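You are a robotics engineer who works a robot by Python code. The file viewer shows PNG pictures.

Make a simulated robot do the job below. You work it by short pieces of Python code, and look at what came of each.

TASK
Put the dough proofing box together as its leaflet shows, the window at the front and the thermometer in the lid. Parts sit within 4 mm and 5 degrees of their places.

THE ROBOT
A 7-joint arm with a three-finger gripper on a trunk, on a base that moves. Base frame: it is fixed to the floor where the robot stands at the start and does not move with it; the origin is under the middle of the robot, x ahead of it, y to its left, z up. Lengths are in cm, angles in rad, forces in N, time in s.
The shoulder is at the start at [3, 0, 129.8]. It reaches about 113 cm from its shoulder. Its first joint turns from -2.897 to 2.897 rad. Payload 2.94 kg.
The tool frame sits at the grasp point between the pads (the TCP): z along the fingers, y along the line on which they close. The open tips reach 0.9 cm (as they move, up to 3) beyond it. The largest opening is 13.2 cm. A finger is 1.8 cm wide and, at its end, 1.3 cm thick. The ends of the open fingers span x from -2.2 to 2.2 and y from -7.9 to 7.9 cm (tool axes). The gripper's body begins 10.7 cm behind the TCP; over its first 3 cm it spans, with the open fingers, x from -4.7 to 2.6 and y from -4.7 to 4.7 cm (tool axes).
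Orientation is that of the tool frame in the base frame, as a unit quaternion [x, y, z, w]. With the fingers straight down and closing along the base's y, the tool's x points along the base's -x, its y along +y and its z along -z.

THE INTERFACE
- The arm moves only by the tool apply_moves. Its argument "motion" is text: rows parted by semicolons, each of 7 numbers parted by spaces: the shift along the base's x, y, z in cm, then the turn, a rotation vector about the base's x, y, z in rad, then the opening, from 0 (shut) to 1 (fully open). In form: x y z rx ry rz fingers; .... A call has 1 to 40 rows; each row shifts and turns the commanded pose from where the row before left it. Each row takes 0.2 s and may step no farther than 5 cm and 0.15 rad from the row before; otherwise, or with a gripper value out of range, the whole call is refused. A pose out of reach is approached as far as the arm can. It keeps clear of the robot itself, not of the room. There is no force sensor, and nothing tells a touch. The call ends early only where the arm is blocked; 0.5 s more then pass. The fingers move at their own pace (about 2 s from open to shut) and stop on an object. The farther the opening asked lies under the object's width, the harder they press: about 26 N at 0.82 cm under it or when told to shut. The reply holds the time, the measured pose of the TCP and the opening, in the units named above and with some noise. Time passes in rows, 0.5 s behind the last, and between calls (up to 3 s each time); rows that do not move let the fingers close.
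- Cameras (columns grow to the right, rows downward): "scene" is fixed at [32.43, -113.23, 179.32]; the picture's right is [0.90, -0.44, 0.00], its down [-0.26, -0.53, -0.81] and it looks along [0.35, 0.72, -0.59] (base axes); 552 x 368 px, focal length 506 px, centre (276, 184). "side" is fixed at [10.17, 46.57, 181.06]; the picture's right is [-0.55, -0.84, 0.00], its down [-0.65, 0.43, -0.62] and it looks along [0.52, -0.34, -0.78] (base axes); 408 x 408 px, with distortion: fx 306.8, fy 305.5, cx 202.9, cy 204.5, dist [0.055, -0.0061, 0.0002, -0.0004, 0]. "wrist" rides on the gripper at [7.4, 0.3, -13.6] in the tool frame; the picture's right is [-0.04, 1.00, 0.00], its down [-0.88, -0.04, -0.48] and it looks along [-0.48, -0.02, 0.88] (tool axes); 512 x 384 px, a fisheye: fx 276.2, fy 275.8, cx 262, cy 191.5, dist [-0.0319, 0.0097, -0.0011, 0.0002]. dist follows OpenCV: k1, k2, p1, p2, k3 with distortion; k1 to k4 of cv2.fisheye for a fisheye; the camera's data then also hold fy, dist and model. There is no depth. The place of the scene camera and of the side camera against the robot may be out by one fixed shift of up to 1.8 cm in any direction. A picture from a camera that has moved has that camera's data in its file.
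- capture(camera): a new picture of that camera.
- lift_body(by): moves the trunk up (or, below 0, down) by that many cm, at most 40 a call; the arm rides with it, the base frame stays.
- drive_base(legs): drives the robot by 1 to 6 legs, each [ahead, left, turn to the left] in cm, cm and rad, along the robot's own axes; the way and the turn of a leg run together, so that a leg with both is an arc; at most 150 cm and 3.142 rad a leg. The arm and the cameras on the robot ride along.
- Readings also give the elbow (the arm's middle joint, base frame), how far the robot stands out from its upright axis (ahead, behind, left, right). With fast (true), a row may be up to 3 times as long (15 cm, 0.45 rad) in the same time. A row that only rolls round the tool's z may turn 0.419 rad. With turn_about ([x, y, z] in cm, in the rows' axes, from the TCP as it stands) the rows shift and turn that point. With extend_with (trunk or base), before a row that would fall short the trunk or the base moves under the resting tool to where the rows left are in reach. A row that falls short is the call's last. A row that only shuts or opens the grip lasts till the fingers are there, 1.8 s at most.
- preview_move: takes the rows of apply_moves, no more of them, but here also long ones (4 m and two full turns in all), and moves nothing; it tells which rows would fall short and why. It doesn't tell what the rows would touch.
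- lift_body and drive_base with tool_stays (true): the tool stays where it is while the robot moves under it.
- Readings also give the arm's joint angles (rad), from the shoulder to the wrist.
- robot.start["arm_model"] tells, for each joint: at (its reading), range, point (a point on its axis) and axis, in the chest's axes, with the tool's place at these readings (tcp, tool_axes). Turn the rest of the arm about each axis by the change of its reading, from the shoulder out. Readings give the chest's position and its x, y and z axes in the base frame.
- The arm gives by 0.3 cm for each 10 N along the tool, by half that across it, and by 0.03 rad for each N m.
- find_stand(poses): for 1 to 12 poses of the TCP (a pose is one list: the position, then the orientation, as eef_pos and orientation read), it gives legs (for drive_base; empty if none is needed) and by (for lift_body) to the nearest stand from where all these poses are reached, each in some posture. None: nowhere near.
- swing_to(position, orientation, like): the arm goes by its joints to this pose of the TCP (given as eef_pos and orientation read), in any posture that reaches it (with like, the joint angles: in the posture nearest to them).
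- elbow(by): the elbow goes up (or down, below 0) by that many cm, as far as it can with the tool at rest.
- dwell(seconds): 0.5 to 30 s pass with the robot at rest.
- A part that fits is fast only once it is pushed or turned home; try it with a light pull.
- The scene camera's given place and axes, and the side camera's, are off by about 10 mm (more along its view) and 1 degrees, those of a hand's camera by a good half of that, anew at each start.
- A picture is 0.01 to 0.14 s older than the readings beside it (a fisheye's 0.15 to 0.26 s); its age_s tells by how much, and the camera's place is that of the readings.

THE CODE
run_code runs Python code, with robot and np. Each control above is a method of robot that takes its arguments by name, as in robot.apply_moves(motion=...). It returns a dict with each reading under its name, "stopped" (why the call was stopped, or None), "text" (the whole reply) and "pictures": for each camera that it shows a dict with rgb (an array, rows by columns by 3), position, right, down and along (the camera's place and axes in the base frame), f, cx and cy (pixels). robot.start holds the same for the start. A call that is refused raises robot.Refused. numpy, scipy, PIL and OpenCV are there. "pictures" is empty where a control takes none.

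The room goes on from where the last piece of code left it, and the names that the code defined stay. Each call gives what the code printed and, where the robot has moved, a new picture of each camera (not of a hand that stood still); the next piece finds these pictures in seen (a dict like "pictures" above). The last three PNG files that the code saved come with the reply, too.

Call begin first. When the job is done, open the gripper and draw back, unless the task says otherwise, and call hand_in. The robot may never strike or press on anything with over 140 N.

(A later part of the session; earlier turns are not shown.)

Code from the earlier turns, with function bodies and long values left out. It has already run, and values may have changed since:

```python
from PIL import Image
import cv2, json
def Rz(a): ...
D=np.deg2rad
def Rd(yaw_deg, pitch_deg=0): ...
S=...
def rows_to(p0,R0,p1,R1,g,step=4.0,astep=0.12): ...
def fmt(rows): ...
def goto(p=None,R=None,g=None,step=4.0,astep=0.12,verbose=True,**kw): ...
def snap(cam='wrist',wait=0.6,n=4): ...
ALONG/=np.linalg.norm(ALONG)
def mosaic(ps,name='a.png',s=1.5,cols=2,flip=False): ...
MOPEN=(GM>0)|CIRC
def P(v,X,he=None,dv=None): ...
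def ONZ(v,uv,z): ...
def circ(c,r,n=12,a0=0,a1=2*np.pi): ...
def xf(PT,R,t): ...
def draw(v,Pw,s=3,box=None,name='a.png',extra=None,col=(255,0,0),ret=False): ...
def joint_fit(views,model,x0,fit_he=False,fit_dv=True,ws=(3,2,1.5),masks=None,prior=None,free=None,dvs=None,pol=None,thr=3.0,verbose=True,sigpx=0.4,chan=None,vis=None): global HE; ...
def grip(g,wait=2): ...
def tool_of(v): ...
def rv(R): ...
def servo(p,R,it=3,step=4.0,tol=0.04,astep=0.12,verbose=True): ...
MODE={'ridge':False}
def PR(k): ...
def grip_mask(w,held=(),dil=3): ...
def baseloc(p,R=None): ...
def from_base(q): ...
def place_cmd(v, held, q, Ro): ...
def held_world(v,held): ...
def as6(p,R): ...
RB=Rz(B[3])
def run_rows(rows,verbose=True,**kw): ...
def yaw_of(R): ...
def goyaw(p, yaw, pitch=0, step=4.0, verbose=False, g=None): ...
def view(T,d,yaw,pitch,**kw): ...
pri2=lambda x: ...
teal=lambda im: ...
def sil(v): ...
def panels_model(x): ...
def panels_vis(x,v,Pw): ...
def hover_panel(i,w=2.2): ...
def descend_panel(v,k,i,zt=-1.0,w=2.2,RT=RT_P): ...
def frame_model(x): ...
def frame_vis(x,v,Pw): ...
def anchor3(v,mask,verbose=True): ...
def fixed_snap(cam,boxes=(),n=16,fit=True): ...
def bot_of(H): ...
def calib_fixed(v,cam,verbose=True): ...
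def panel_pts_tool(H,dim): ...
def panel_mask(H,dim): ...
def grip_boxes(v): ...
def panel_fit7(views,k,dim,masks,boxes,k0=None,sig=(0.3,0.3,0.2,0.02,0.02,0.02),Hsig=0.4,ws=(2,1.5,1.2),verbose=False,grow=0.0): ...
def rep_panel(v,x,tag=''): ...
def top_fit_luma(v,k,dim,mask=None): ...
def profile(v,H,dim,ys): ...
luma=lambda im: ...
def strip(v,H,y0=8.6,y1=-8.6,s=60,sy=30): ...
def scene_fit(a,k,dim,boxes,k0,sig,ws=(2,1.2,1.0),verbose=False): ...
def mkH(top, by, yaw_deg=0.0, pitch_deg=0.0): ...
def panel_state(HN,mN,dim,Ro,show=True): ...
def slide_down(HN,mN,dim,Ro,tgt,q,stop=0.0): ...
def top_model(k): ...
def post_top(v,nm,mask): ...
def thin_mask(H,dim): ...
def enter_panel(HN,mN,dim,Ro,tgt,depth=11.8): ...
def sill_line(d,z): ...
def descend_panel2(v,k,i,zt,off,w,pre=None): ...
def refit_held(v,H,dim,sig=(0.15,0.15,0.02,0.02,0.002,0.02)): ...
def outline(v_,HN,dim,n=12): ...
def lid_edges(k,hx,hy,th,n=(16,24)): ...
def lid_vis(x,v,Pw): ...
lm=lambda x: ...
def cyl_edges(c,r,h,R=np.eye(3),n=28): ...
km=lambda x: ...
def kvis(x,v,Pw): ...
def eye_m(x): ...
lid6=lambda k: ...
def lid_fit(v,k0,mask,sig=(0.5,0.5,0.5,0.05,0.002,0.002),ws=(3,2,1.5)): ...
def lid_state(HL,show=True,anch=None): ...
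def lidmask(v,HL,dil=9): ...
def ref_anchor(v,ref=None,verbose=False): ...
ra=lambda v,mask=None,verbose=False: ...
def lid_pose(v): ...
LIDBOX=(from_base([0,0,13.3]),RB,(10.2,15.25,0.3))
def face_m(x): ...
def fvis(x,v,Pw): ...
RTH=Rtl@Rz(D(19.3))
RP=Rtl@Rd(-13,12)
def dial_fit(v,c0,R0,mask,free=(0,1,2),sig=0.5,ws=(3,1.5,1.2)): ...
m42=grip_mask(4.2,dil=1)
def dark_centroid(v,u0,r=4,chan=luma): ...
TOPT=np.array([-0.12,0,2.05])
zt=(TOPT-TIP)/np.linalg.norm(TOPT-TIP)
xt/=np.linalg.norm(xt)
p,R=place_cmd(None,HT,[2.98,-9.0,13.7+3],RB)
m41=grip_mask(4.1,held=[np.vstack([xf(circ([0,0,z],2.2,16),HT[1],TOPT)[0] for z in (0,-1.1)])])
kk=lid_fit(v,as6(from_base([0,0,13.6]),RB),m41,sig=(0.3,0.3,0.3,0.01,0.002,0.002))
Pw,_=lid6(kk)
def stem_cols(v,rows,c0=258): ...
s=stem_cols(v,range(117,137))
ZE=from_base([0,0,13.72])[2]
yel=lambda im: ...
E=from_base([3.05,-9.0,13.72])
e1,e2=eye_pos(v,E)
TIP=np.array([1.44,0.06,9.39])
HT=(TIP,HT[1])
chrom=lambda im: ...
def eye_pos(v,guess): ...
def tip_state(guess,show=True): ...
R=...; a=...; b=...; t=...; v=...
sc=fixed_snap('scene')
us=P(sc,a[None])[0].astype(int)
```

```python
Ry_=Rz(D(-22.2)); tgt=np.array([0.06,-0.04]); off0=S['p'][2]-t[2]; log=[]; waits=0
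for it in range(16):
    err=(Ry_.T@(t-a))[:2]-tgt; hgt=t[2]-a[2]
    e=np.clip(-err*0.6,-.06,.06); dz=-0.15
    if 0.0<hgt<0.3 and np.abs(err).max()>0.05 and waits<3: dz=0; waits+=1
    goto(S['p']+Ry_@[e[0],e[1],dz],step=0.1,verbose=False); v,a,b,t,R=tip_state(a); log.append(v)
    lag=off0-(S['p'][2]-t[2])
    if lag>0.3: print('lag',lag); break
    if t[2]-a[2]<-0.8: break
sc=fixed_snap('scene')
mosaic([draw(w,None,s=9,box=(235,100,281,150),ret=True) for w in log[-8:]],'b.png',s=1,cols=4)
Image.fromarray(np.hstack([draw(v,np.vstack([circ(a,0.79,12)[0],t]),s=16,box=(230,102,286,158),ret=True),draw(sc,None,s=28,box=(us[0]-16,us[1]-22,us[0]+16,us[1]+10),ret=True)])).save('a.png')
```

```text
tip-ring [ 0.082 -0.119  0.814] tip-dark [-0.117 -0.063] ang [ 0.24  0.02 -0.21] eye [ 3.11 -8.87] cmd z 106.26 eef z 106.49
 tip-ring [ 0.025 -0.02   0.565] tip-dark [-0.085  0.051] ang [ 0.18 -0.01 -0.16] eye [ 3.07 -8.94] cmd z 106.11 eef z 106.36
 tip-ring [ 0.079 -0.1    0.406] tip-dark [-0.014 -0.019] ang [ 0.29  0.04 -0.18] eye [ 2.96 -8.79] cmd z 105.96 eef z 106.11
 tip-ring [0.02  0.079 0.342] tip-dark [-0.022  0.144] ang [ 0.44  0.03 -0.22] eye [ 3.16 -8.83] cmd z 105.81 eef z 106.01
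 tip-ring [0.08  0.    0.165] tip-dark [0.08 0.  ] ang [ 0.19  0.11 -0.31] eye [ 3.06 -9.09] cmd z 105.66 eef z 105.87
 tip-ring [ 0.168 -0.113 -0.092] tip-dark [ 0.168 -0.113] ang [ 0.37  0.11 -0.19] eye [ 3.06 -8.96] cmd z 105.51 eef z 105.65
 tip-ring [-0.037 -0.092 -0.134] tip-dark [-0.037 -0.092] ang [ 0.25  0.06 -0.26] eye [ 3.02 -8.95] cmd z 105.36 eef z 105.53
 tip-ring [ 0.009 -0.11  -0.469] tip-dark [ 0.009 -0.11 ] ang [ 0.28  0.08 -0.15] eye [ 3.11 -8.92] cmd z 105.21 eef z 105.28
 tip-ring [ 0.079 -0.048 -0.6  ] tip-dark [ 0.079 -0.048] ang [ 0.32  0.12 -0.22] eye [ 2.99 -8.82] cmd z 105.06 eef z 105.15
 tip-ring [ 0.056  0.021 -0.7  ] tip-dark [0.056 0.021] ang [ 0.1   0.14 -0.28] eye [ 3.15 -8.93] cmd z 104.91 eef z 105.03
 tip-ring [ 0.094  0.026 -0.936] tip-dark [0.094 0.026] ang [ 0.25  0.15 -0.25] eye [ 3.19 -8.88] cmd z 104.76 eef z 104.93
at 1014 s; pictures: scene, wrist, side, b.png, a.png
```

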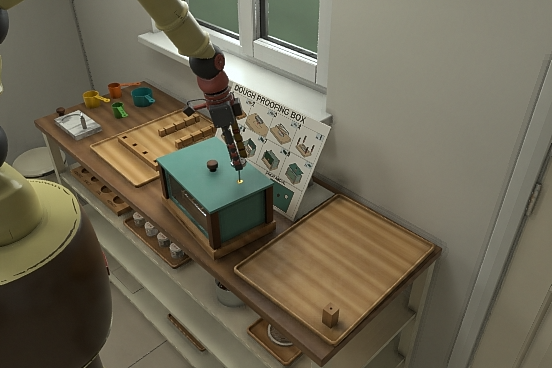

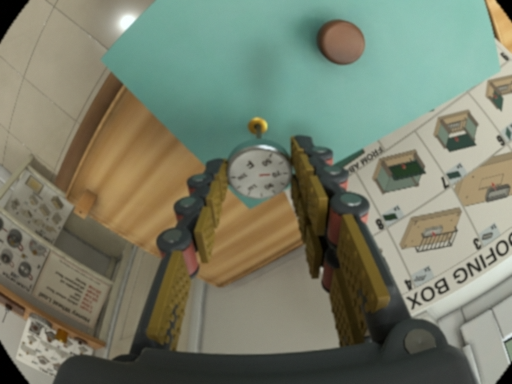

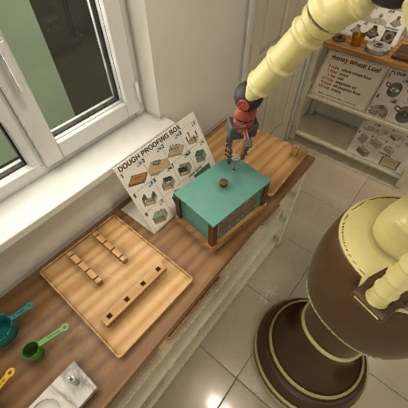

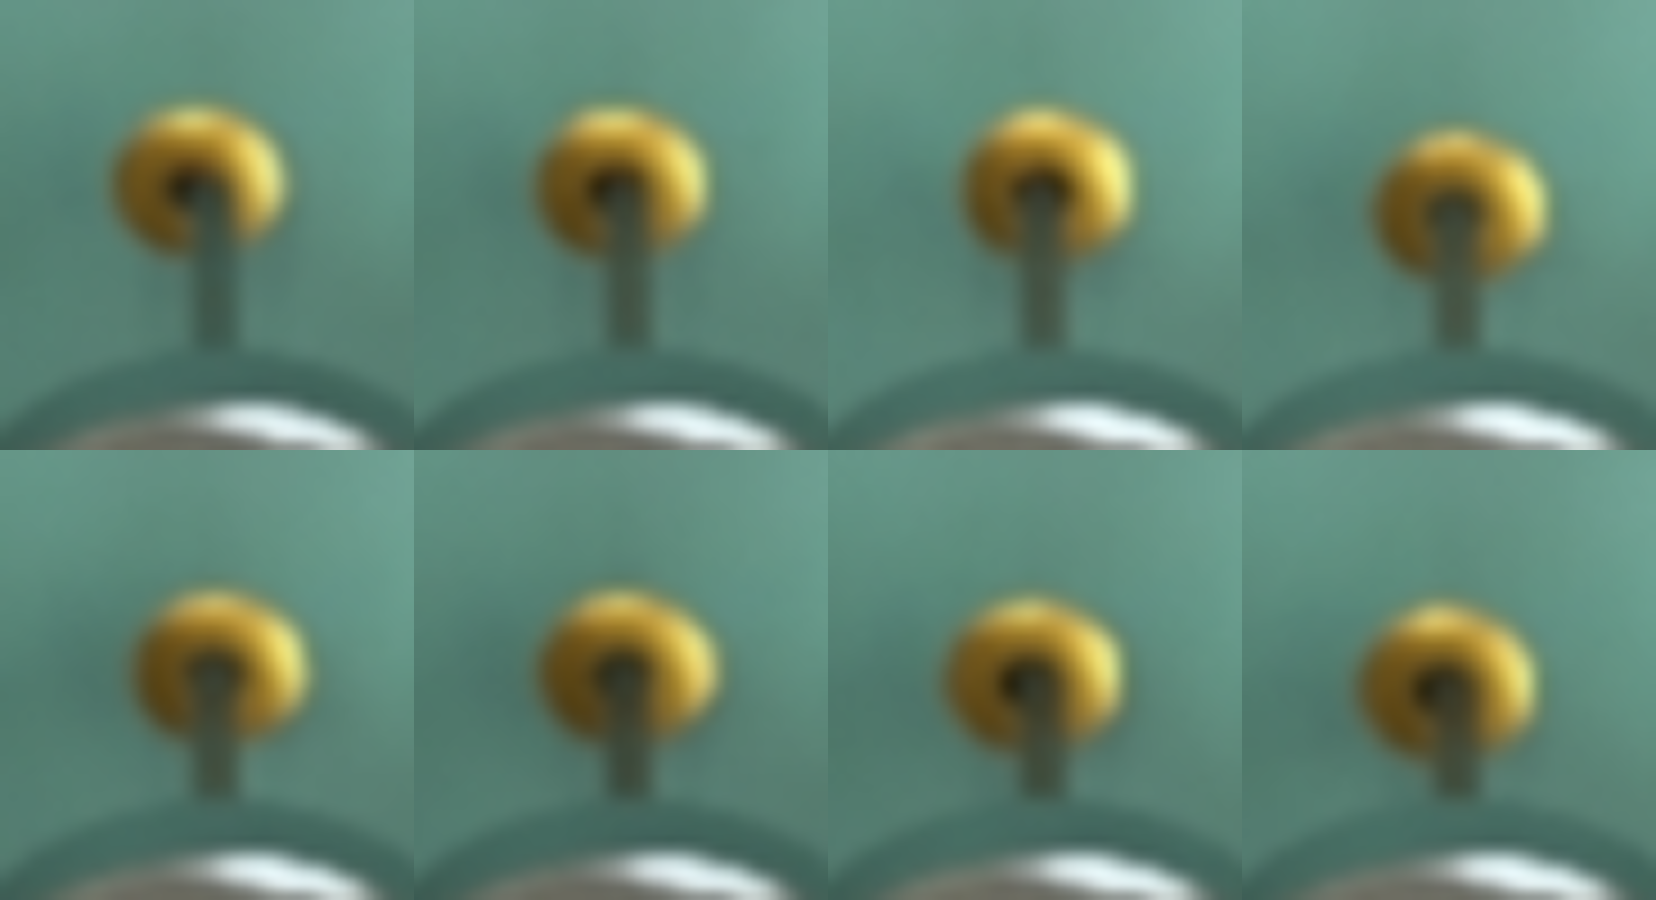

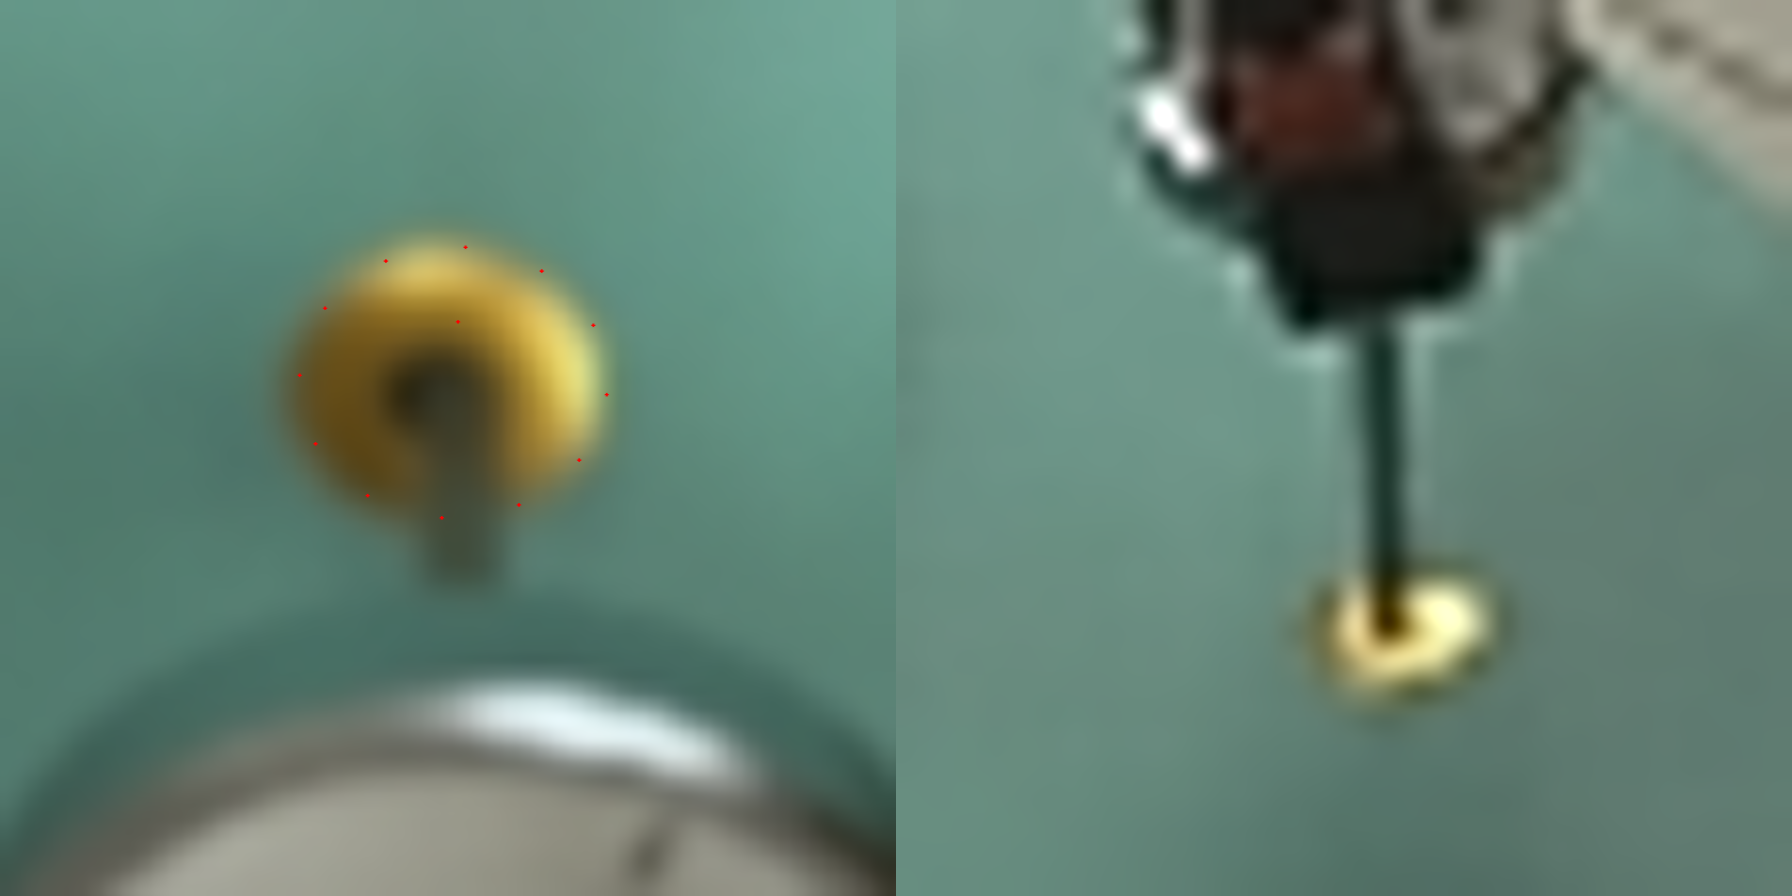

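```python
def th_state():
    v=snap(); t,R=held_world(v,HT); pc,Rc=tool_of(v)
    k=lid_fit(v,as6(from_base([0.1,0.05,13.78]),RB),m41,sig=(0.3,0.3,0.3,0.01,0.002,0.002))
    x=dial_fit(v,pc+Rc@TOPT,R,m42)
    return v,t,R,k,Rc.T@(x[:3]-pc)
v,t,R,k,dt=th_state(); rel0=(t-k[:3])[:2]+(Ry_@[-0.03,-0.07,0])[:2]; off0=S['p'][2]-t[2]
for it in range(20):
    depth=ZE-t[2]; dz=-0.6 if depth<4.8 else -0.22
    e=np.clip((rel0-(t-k[:3])[:2])*0.5,-.06,.06)
    goto(S['p']+[e[0],e[1],dz],step=0.2,verbose=False); v,t,R,k,dt=th_state(); lag=off0-(S['p'][2]-t[2])
    print('depth',round(ZE-t[2],2),'lat',((t-k[:3])[:2]-rel0).round(2),'lid',baseloc(k[:3]).round(2),'dial in tool',dt.round(2),'cmd z',round(S['p'][2],2),'eef z',v['read']['eef_pos'][2],'lag',round(lag,2))
    if lag>0.33 or dt[2]<1.65 or ZE-t[2]>6.4: break
sc=fixed_snap('scene'); sd=fixed_snap('side')
Image.fromarray(np.hstack([draw(v,None,s=7,box=(195,110,323,238),ret=True),draw(sc,None,s=16,box=(us[0]-28,us[1]-36,us[0]+28,us[1]+20),ret=True)])).save('a.png')
```

```text
depth 1.39 lat [-0.   -0.01] lid [ 0.04  0.06 13.77] dial in tool [-0.1   0.01  1.96] cmd z 104.16 eef z 104.22 lag 0.14
depth 1.99 lat [-0.03 -0.09] lid [ 0.17  0.04 13.8 ] dial in tool [-0.1   0.01  1.94] cmd z 103.56 eef z 103.64 lag 0.14
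depth 2.71 lat [-0.06 -0.02] lid [ 0.06  0.2  13.69] dial in tool [-0.09  0.01  1.93] cmd z 102.96 eef z 103.1 lag 0.02
depth 3.26 lat [0.03 0.01] lid [ 0.17  0.08 13.65] dial in tool [-0.09  0.01  1.92] cmd z 102.36 eef z 102.54 lag 0.07
depth 3.8 lat [ 0.05 -0.04] lid [ 0.07 -0.03 13.69] dial in tool [-0.09  0.01  1.91] cmd z 101.76 eef z 101.93 lag 0.14
depth 4.34 lat [0.04 0.07] lid [ 0.12  0.1  13.83] dial in tool [-0.08  0.02  1.89] cmd z 101.16 eef z 101.25 lag 0.2
depth 4.97 lat [-0.02 -0.09] lid [ 0.13  0.15 13.84] dial in tool [-0.06  0.02  1.85] cmd z 100.56 eef z 100.6 lag 0.17
depth 5.18 lat [-0.   -0.09] lid [ 0.12  0.16 13.79] dial in tool [-0.07  0.02  1.86] cmd z 100.34 eef z 100.4 lag 0.17
depth 5.53 lat [-0.05  0.04] lid [ 0.21  0.05 13.72] dial in tool [-0.08  0.02  1.87] cmd z 100.12 eef z 100.28 lag 0.04
depth 5.74 lat [ 0.01 -0.04] lid [ 0.14  0.11 13.72] dial in tool [-0.03  0.03  1.77] cmd z 99.9 eef z 100.03 lag 0.05
depth 5.82 lat [0.04 0.05] lid [ 0.11  0.05 13.75] dial in tool [-0.06  0.02  1.82] cmd z 99.68 eef z 99.92 lag 0.2
depth 5.73 lat [0.09 0.04] lid [ 0.07 -0.04 13.85] dial in tool [-0.06  0.02  1.82] cmd z 99.46 eef z 99.92 lag 0.51
at 1033 s; pictures: scene, wrist, side, a.png
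```

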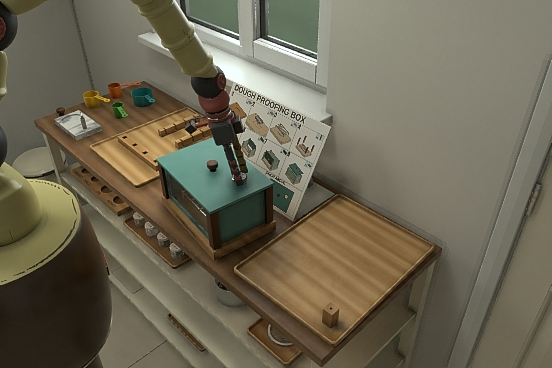

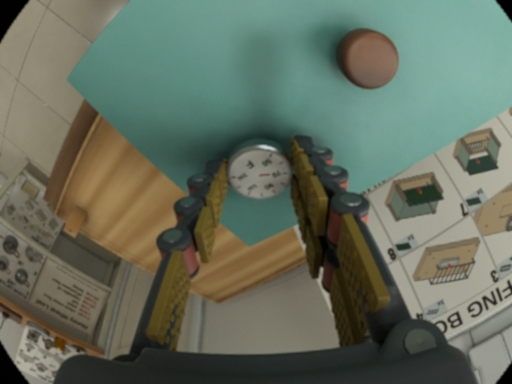

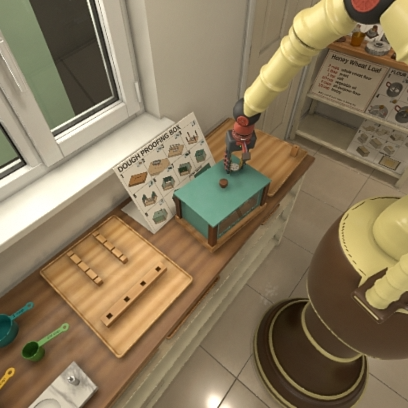

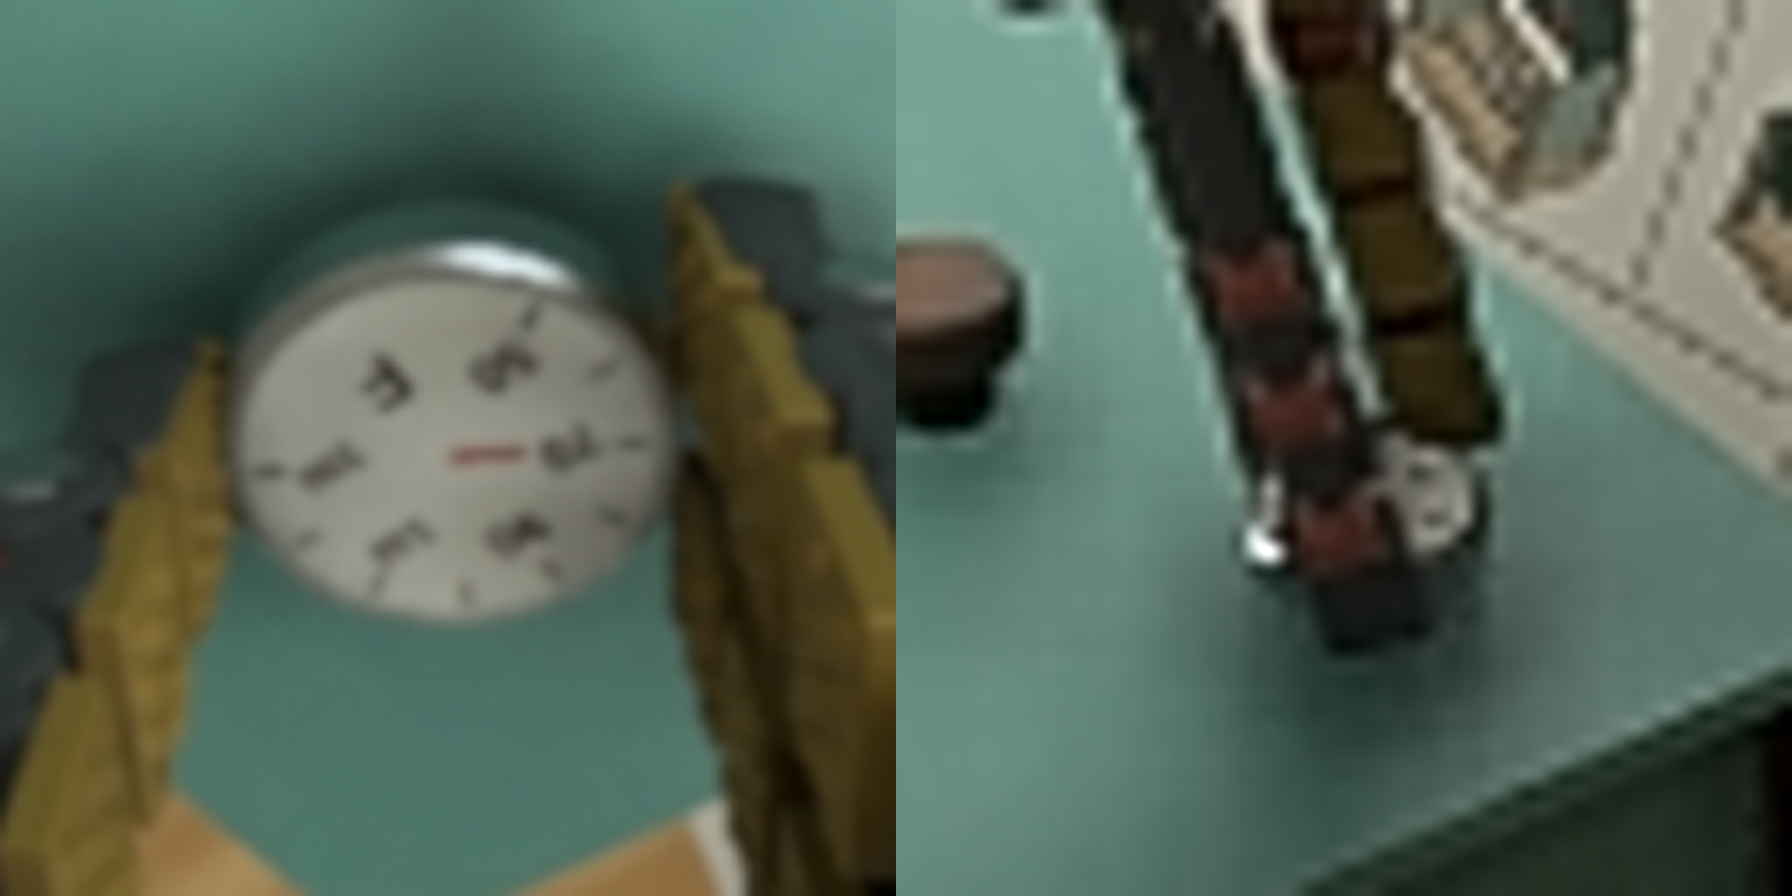

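```python
goto(S['p']+[0,0,0.45],step=0.3); grip(6.6/13.2,2); goto(S['p']+[0,0,7],step=1.5); grip(1.0,1)
TF=from_base([3,-9,15.3])
VF=[snap()]
VF.append(view(TF,10,20,0))
goto(S['p']+[0,-6,3]); goyaw([74,-24,108],80,10)
VF.append(view(TF,14,95,20))
VF.append(view(TF+[0,0,-1],16,95,48))
mosaic(VF,s=1.8); print([w['read']['eef_pos'] for w in VF])
u=P(VF[-1],TF[None])[0].astype(int); draw(VF[-1],None,s=9,box=(u[0]-110,u[1]-50,u[0]+110,u[1]+45),name='b.png')
```

```text
t 1033.6 pos [ 74.17  -8.1  100.01] err [-0.144  0.126  0.099] rot err deg [-0.12  0.1  -0.01] open 4.11 q [-0.253, 0.4, 0.517, 1.742, -0.384, 0.339, 1.005]
t 1037.0 pos [ 74.27  -8.06 107.14] err [-0.044  0.166  0.229] rot err deg [-0.1   0.21 -0.01] open 6.58 q [-0.255, 0.304, 0.449, 1.78, -0.288, 0.457, 0.901]
t 1042.6 pos [ 70.05 -15.83 109.77] err [-0.105 -0.065  0.176] rot err deg [ 0.25 -0.07  0.04] open 13.22 q [-0.063, 0.265, 0.386, 1.838, 0.007, 0.646, -0.286]
[[74.24, -8.09, 107.18], [70.19, -9.72, 106.64], [75.17, -18.71, 107.36], [75.65, -23.66, 100.69]]
at 1050 s; pictures: scene, wrist, side, a.png, b.png
```

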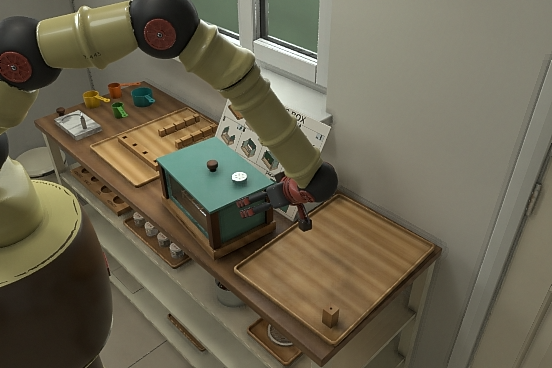

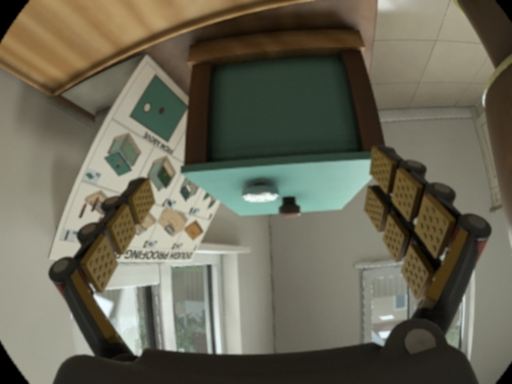

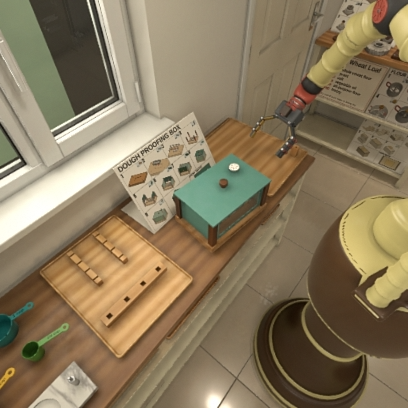

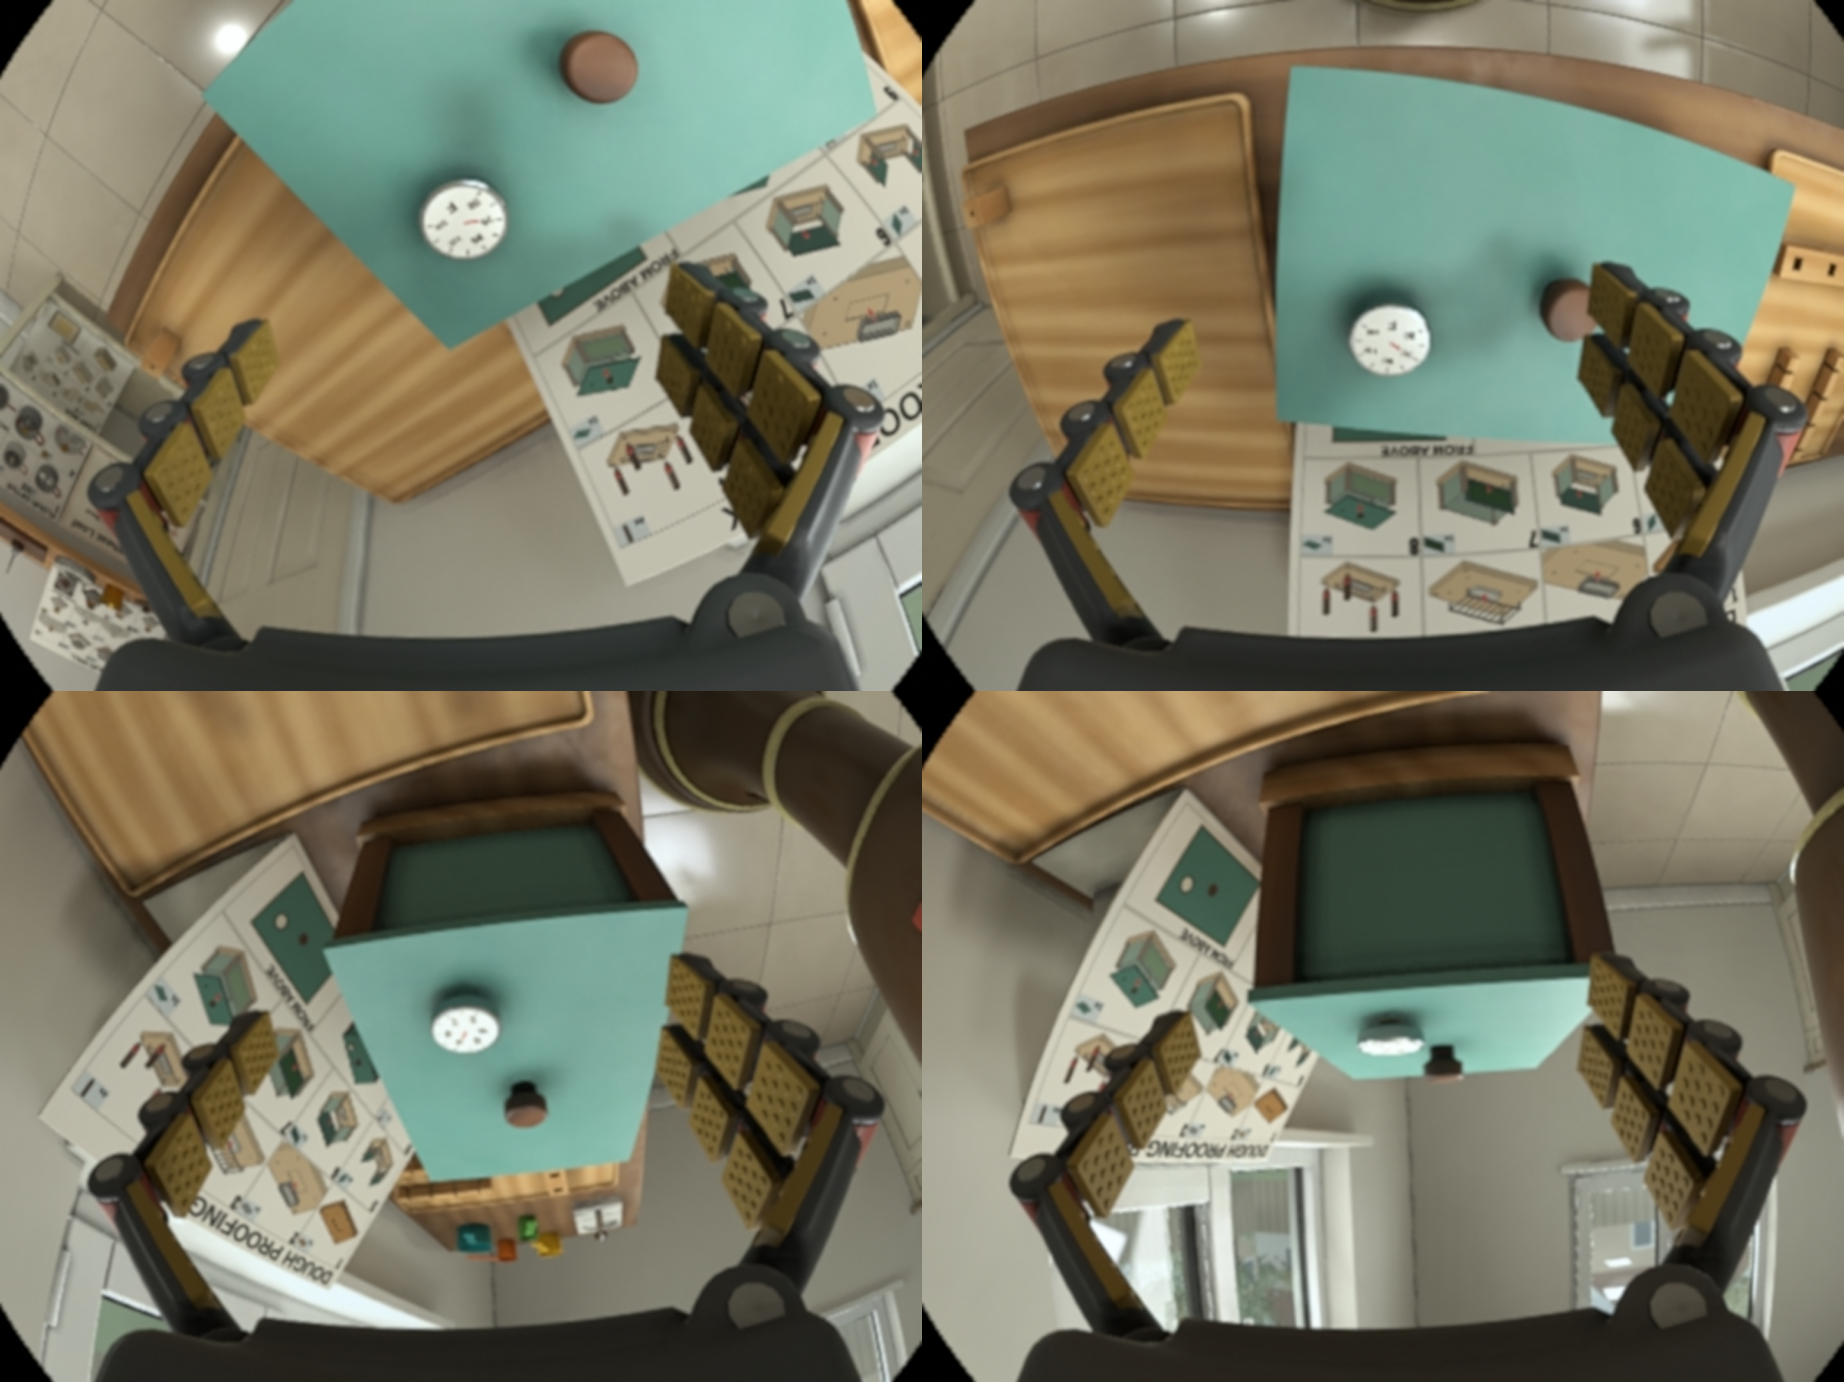

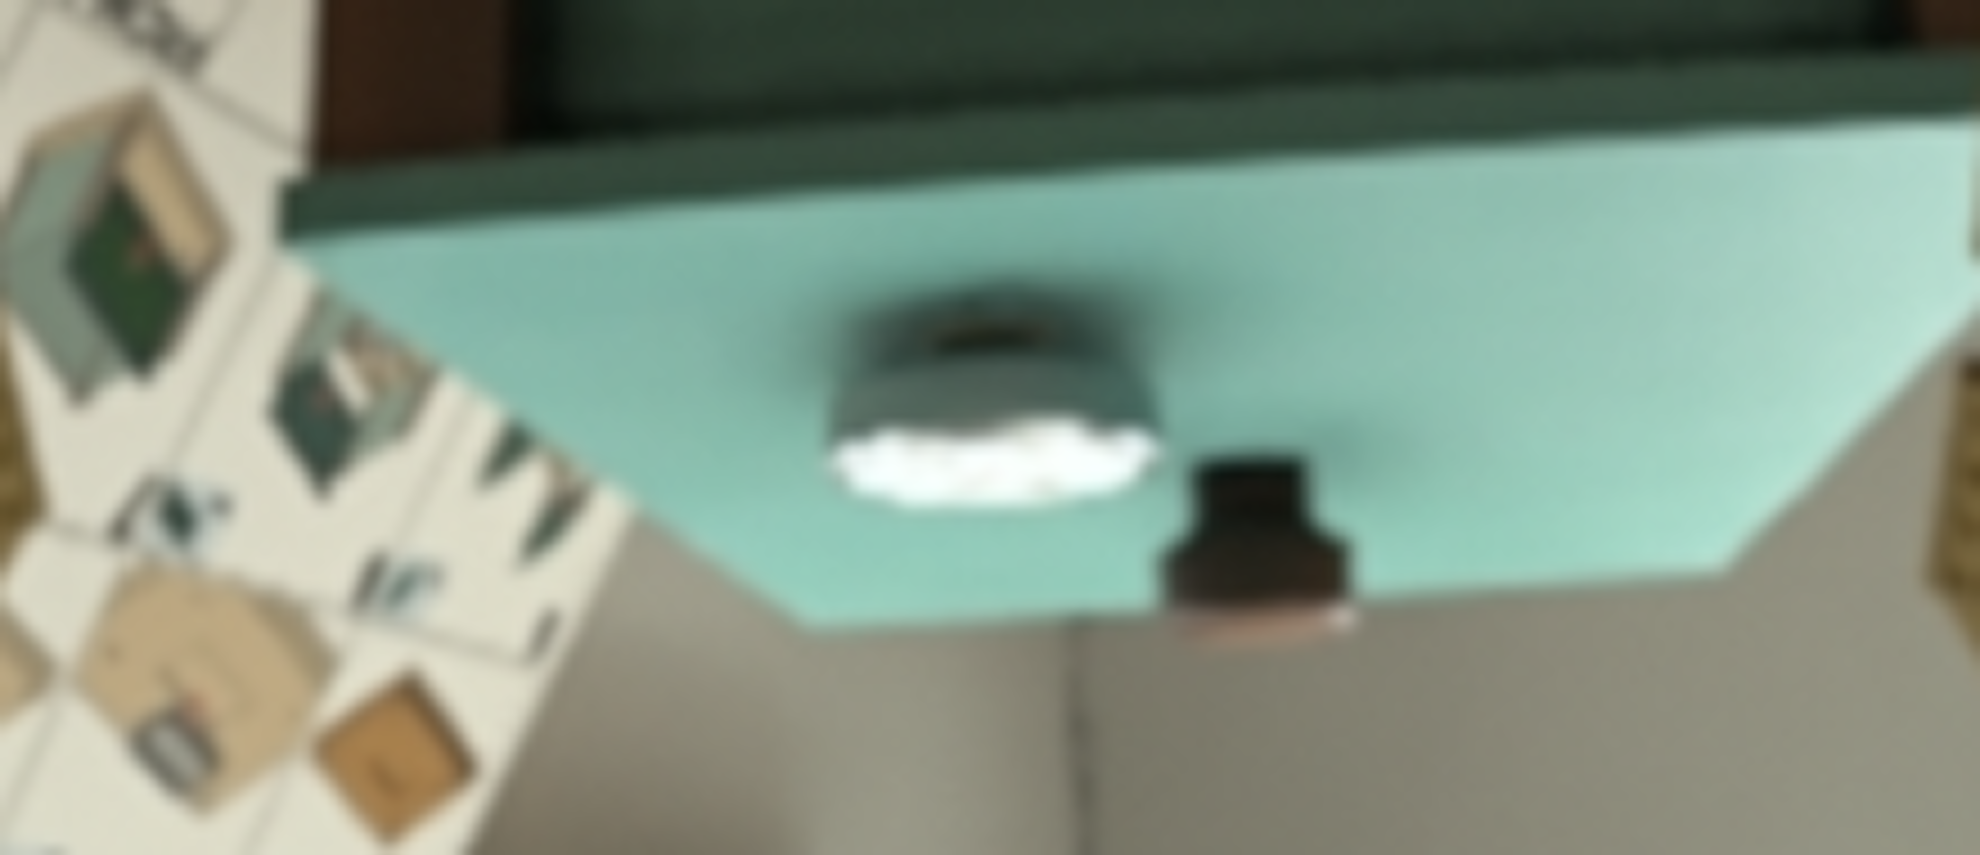

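```python
goto(S['p']+[0,-2,10],step=3); goyaw([72,-14,114],40,0); goyaw([68,0,114],10,0)
C=from_base([0,0,9])
def safe_view(T,d,yaw,pitch):
    R=Rd(yaw,pitch); p=np.array(T,float)-d*(R@ALONG)
    rows=rows_to(S['p'],S['R'],p,R,S['g'],3.0,0.1); t=robot.preview_move(motion=fmt(rows))['text']; print(p.round(1),t)
    if 'every row is in reach' in t:
        run_rows(rows,verbose=False); return snap()
w=safe_view(from_base([0,6,11]),25,-60,12)
if w: VF.append(w)
goyaw([66,0,114],0,0)
w=safe_view(from_base([0,0,10]),22,10,22)
if w: VF.append(w)
mosaic(VF[4:],s=1.9)
```

```text
t 1051.4 pos [ 75.7  -25.91 110.45] err [-0.014 -0.067 -0.128] rot err deg [ 0.13 -0.21 -0.13] open 13.22 q [0.428, 0.59, 0.419, 1.417, 0.745, 1.295, -2.512]
[ 61.5  20.2 112.6] every row is in reach
[ 53.4  -2.5 106.5] every row is in reach
at 1065 s; pictures: scene, wrist, side, a.png
```

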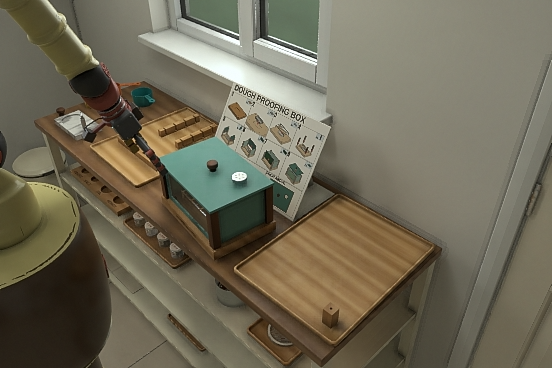

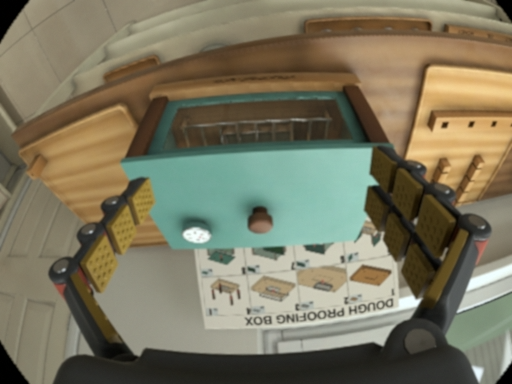

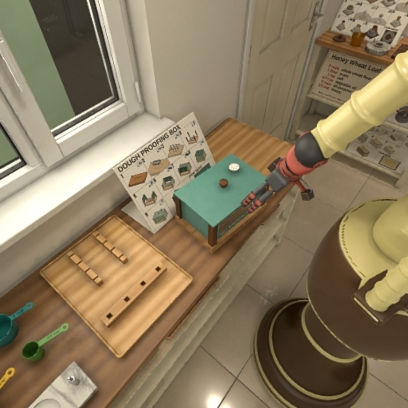

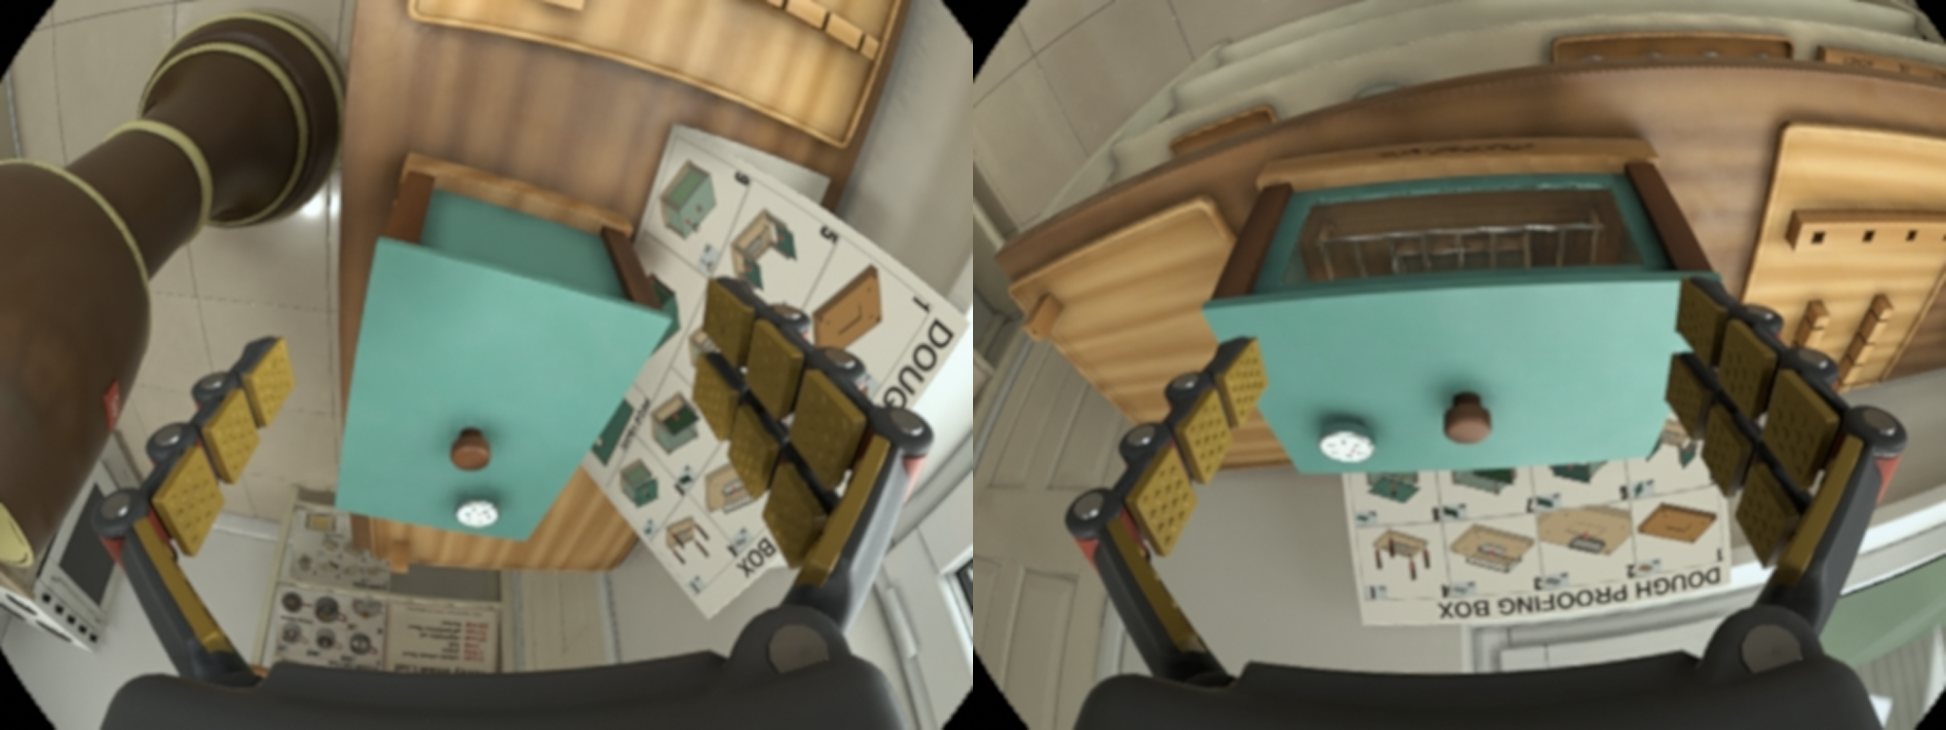

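```python
rows=rows_to(S['p'],S['R'],np.array([58,-8,116.]),Rd(10,0),1.0,3.0,0.1); print(robot.preview_move(motion=fmt(rows))['text']); run_rows(rows)
goto([60,-36,120],Rd(-10,0))
W=VF[2:]
for v in W:
    v['extra_boxes']=[LIDBOX]; anchor3(v,MOPEN)
def lid_top_vis(x,v,Pw): return MODE['lid'][1].copy()
kk=joint_fit(W,lid6,as6(from_base([0,0,13.6]),RB),fit_dv=False,ws=(2.5,1.5),vis=lid_top_vis,pol='ins',chan=lambda im:0.5*teal(im)+0.3*im[...,1],thr=1.5,masks=[MOPEN]*len(W),verbose=False)
print('lid top',baseloc(kk[:3]).round(2),np.rad2deg(RB.T@rv(PR(kk)@RB.T)).round(2))
xk2=joint_fit(W,km,np.r_[from_base([0,0,16.2]),1.55,1.1],fit_dv=False,ws=(3,2,1.5),vis=kvis,pol='ins',chan=teal,thr=1.0,masks=[MOPEN]*len(W),free=[0,1,2],verbose=False); print('knob',baseloc(xk2[:3]).round(2))
xd=joint_fit(W,face_m,np.r_[TF,0,0,1.95],fit_dv=False,ws=(3,1.5,1.2),pol='ins',chan=luma,thr=5,masks=[MOPEN]*len(W),verbose=False); print('dial',baseloc(xd[:3]).round(2),np.rad2deg(xd[3:5]).round(1),xd[5])
Pw,_=lid6(kk); mosaic([draw(v,np.vstack([Pw[MODE['lid'][1]] if False else Pw[:len(Pw)//2],face_m(xd)[0][::3]]),s=1.8,ret=True) for v in W],s=1)
sc=snap('scene',0.5,8); sd=snap('side',0,8)
s0=robot.start['pictures']['scene']['rgb']; d0=robot.start['pictures']['side']['rgb']
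Image.fromarray(np.hstack([cv2.resize(i,None,fx=1.8,fy=1.8,interpolation=cv2.INTER_CUBIC) for i in (s0,sc['rgb'])])).save('b.png')
Image.fromarray(np.hstack([cv2.resize(i,None,fx=2.2,fy=2.2,interpolation=cv2.INTER_CUBIC) for i in (d0,sd['rgb'])])).save('c.png')
```

```text
every row is in reach
t 1066.1 pos [ 58.02  -7.93 116.07] err [0.02 0.07 0.07] rot err deg [ 0.24 -0.09  0.21] open 13.22 q [-0.278, -0.091, 0.543, 2.007, 0.01, 0.675, 0.098]
t 1068.4 pos [ 60.35 -36.2  120.16] err [ 0.35 -0.2   0.16] rot err deg [ 0.11 -0.01  0.24] open 13.22 q [0.389, -0.058, 0.478, 1.901, 0.002, 0.82, -0.215]
anchor dv [ 0.06 -0.1  -0.14] [-0.02 -0.01 -0.01] n 130 mad 0.52
anchor dv [ 0.03 -0.08  0.01] [-0.   -0.02 -0.02] n 158 mad 0.55
anchor dv [0.08 0.04 0.02] [-0.  0.  0.] n 162 mad 0.82
anchor dv [-0.06 -0.09 -0.01] [-0.02 -0.01  0.03] n 141 mad 0.45
lid top [ 0.07 -0.09 13.79] [0.03 0.14 0.16]
knob [ 0.08 -0.06 16.32]
dial [ 3.15 -9.09 15.45] [ 1.  -1.2] 1.9253879555107236
at 1069 s; pictures: scene, wrist, side, a.png, b.png, c.png
```

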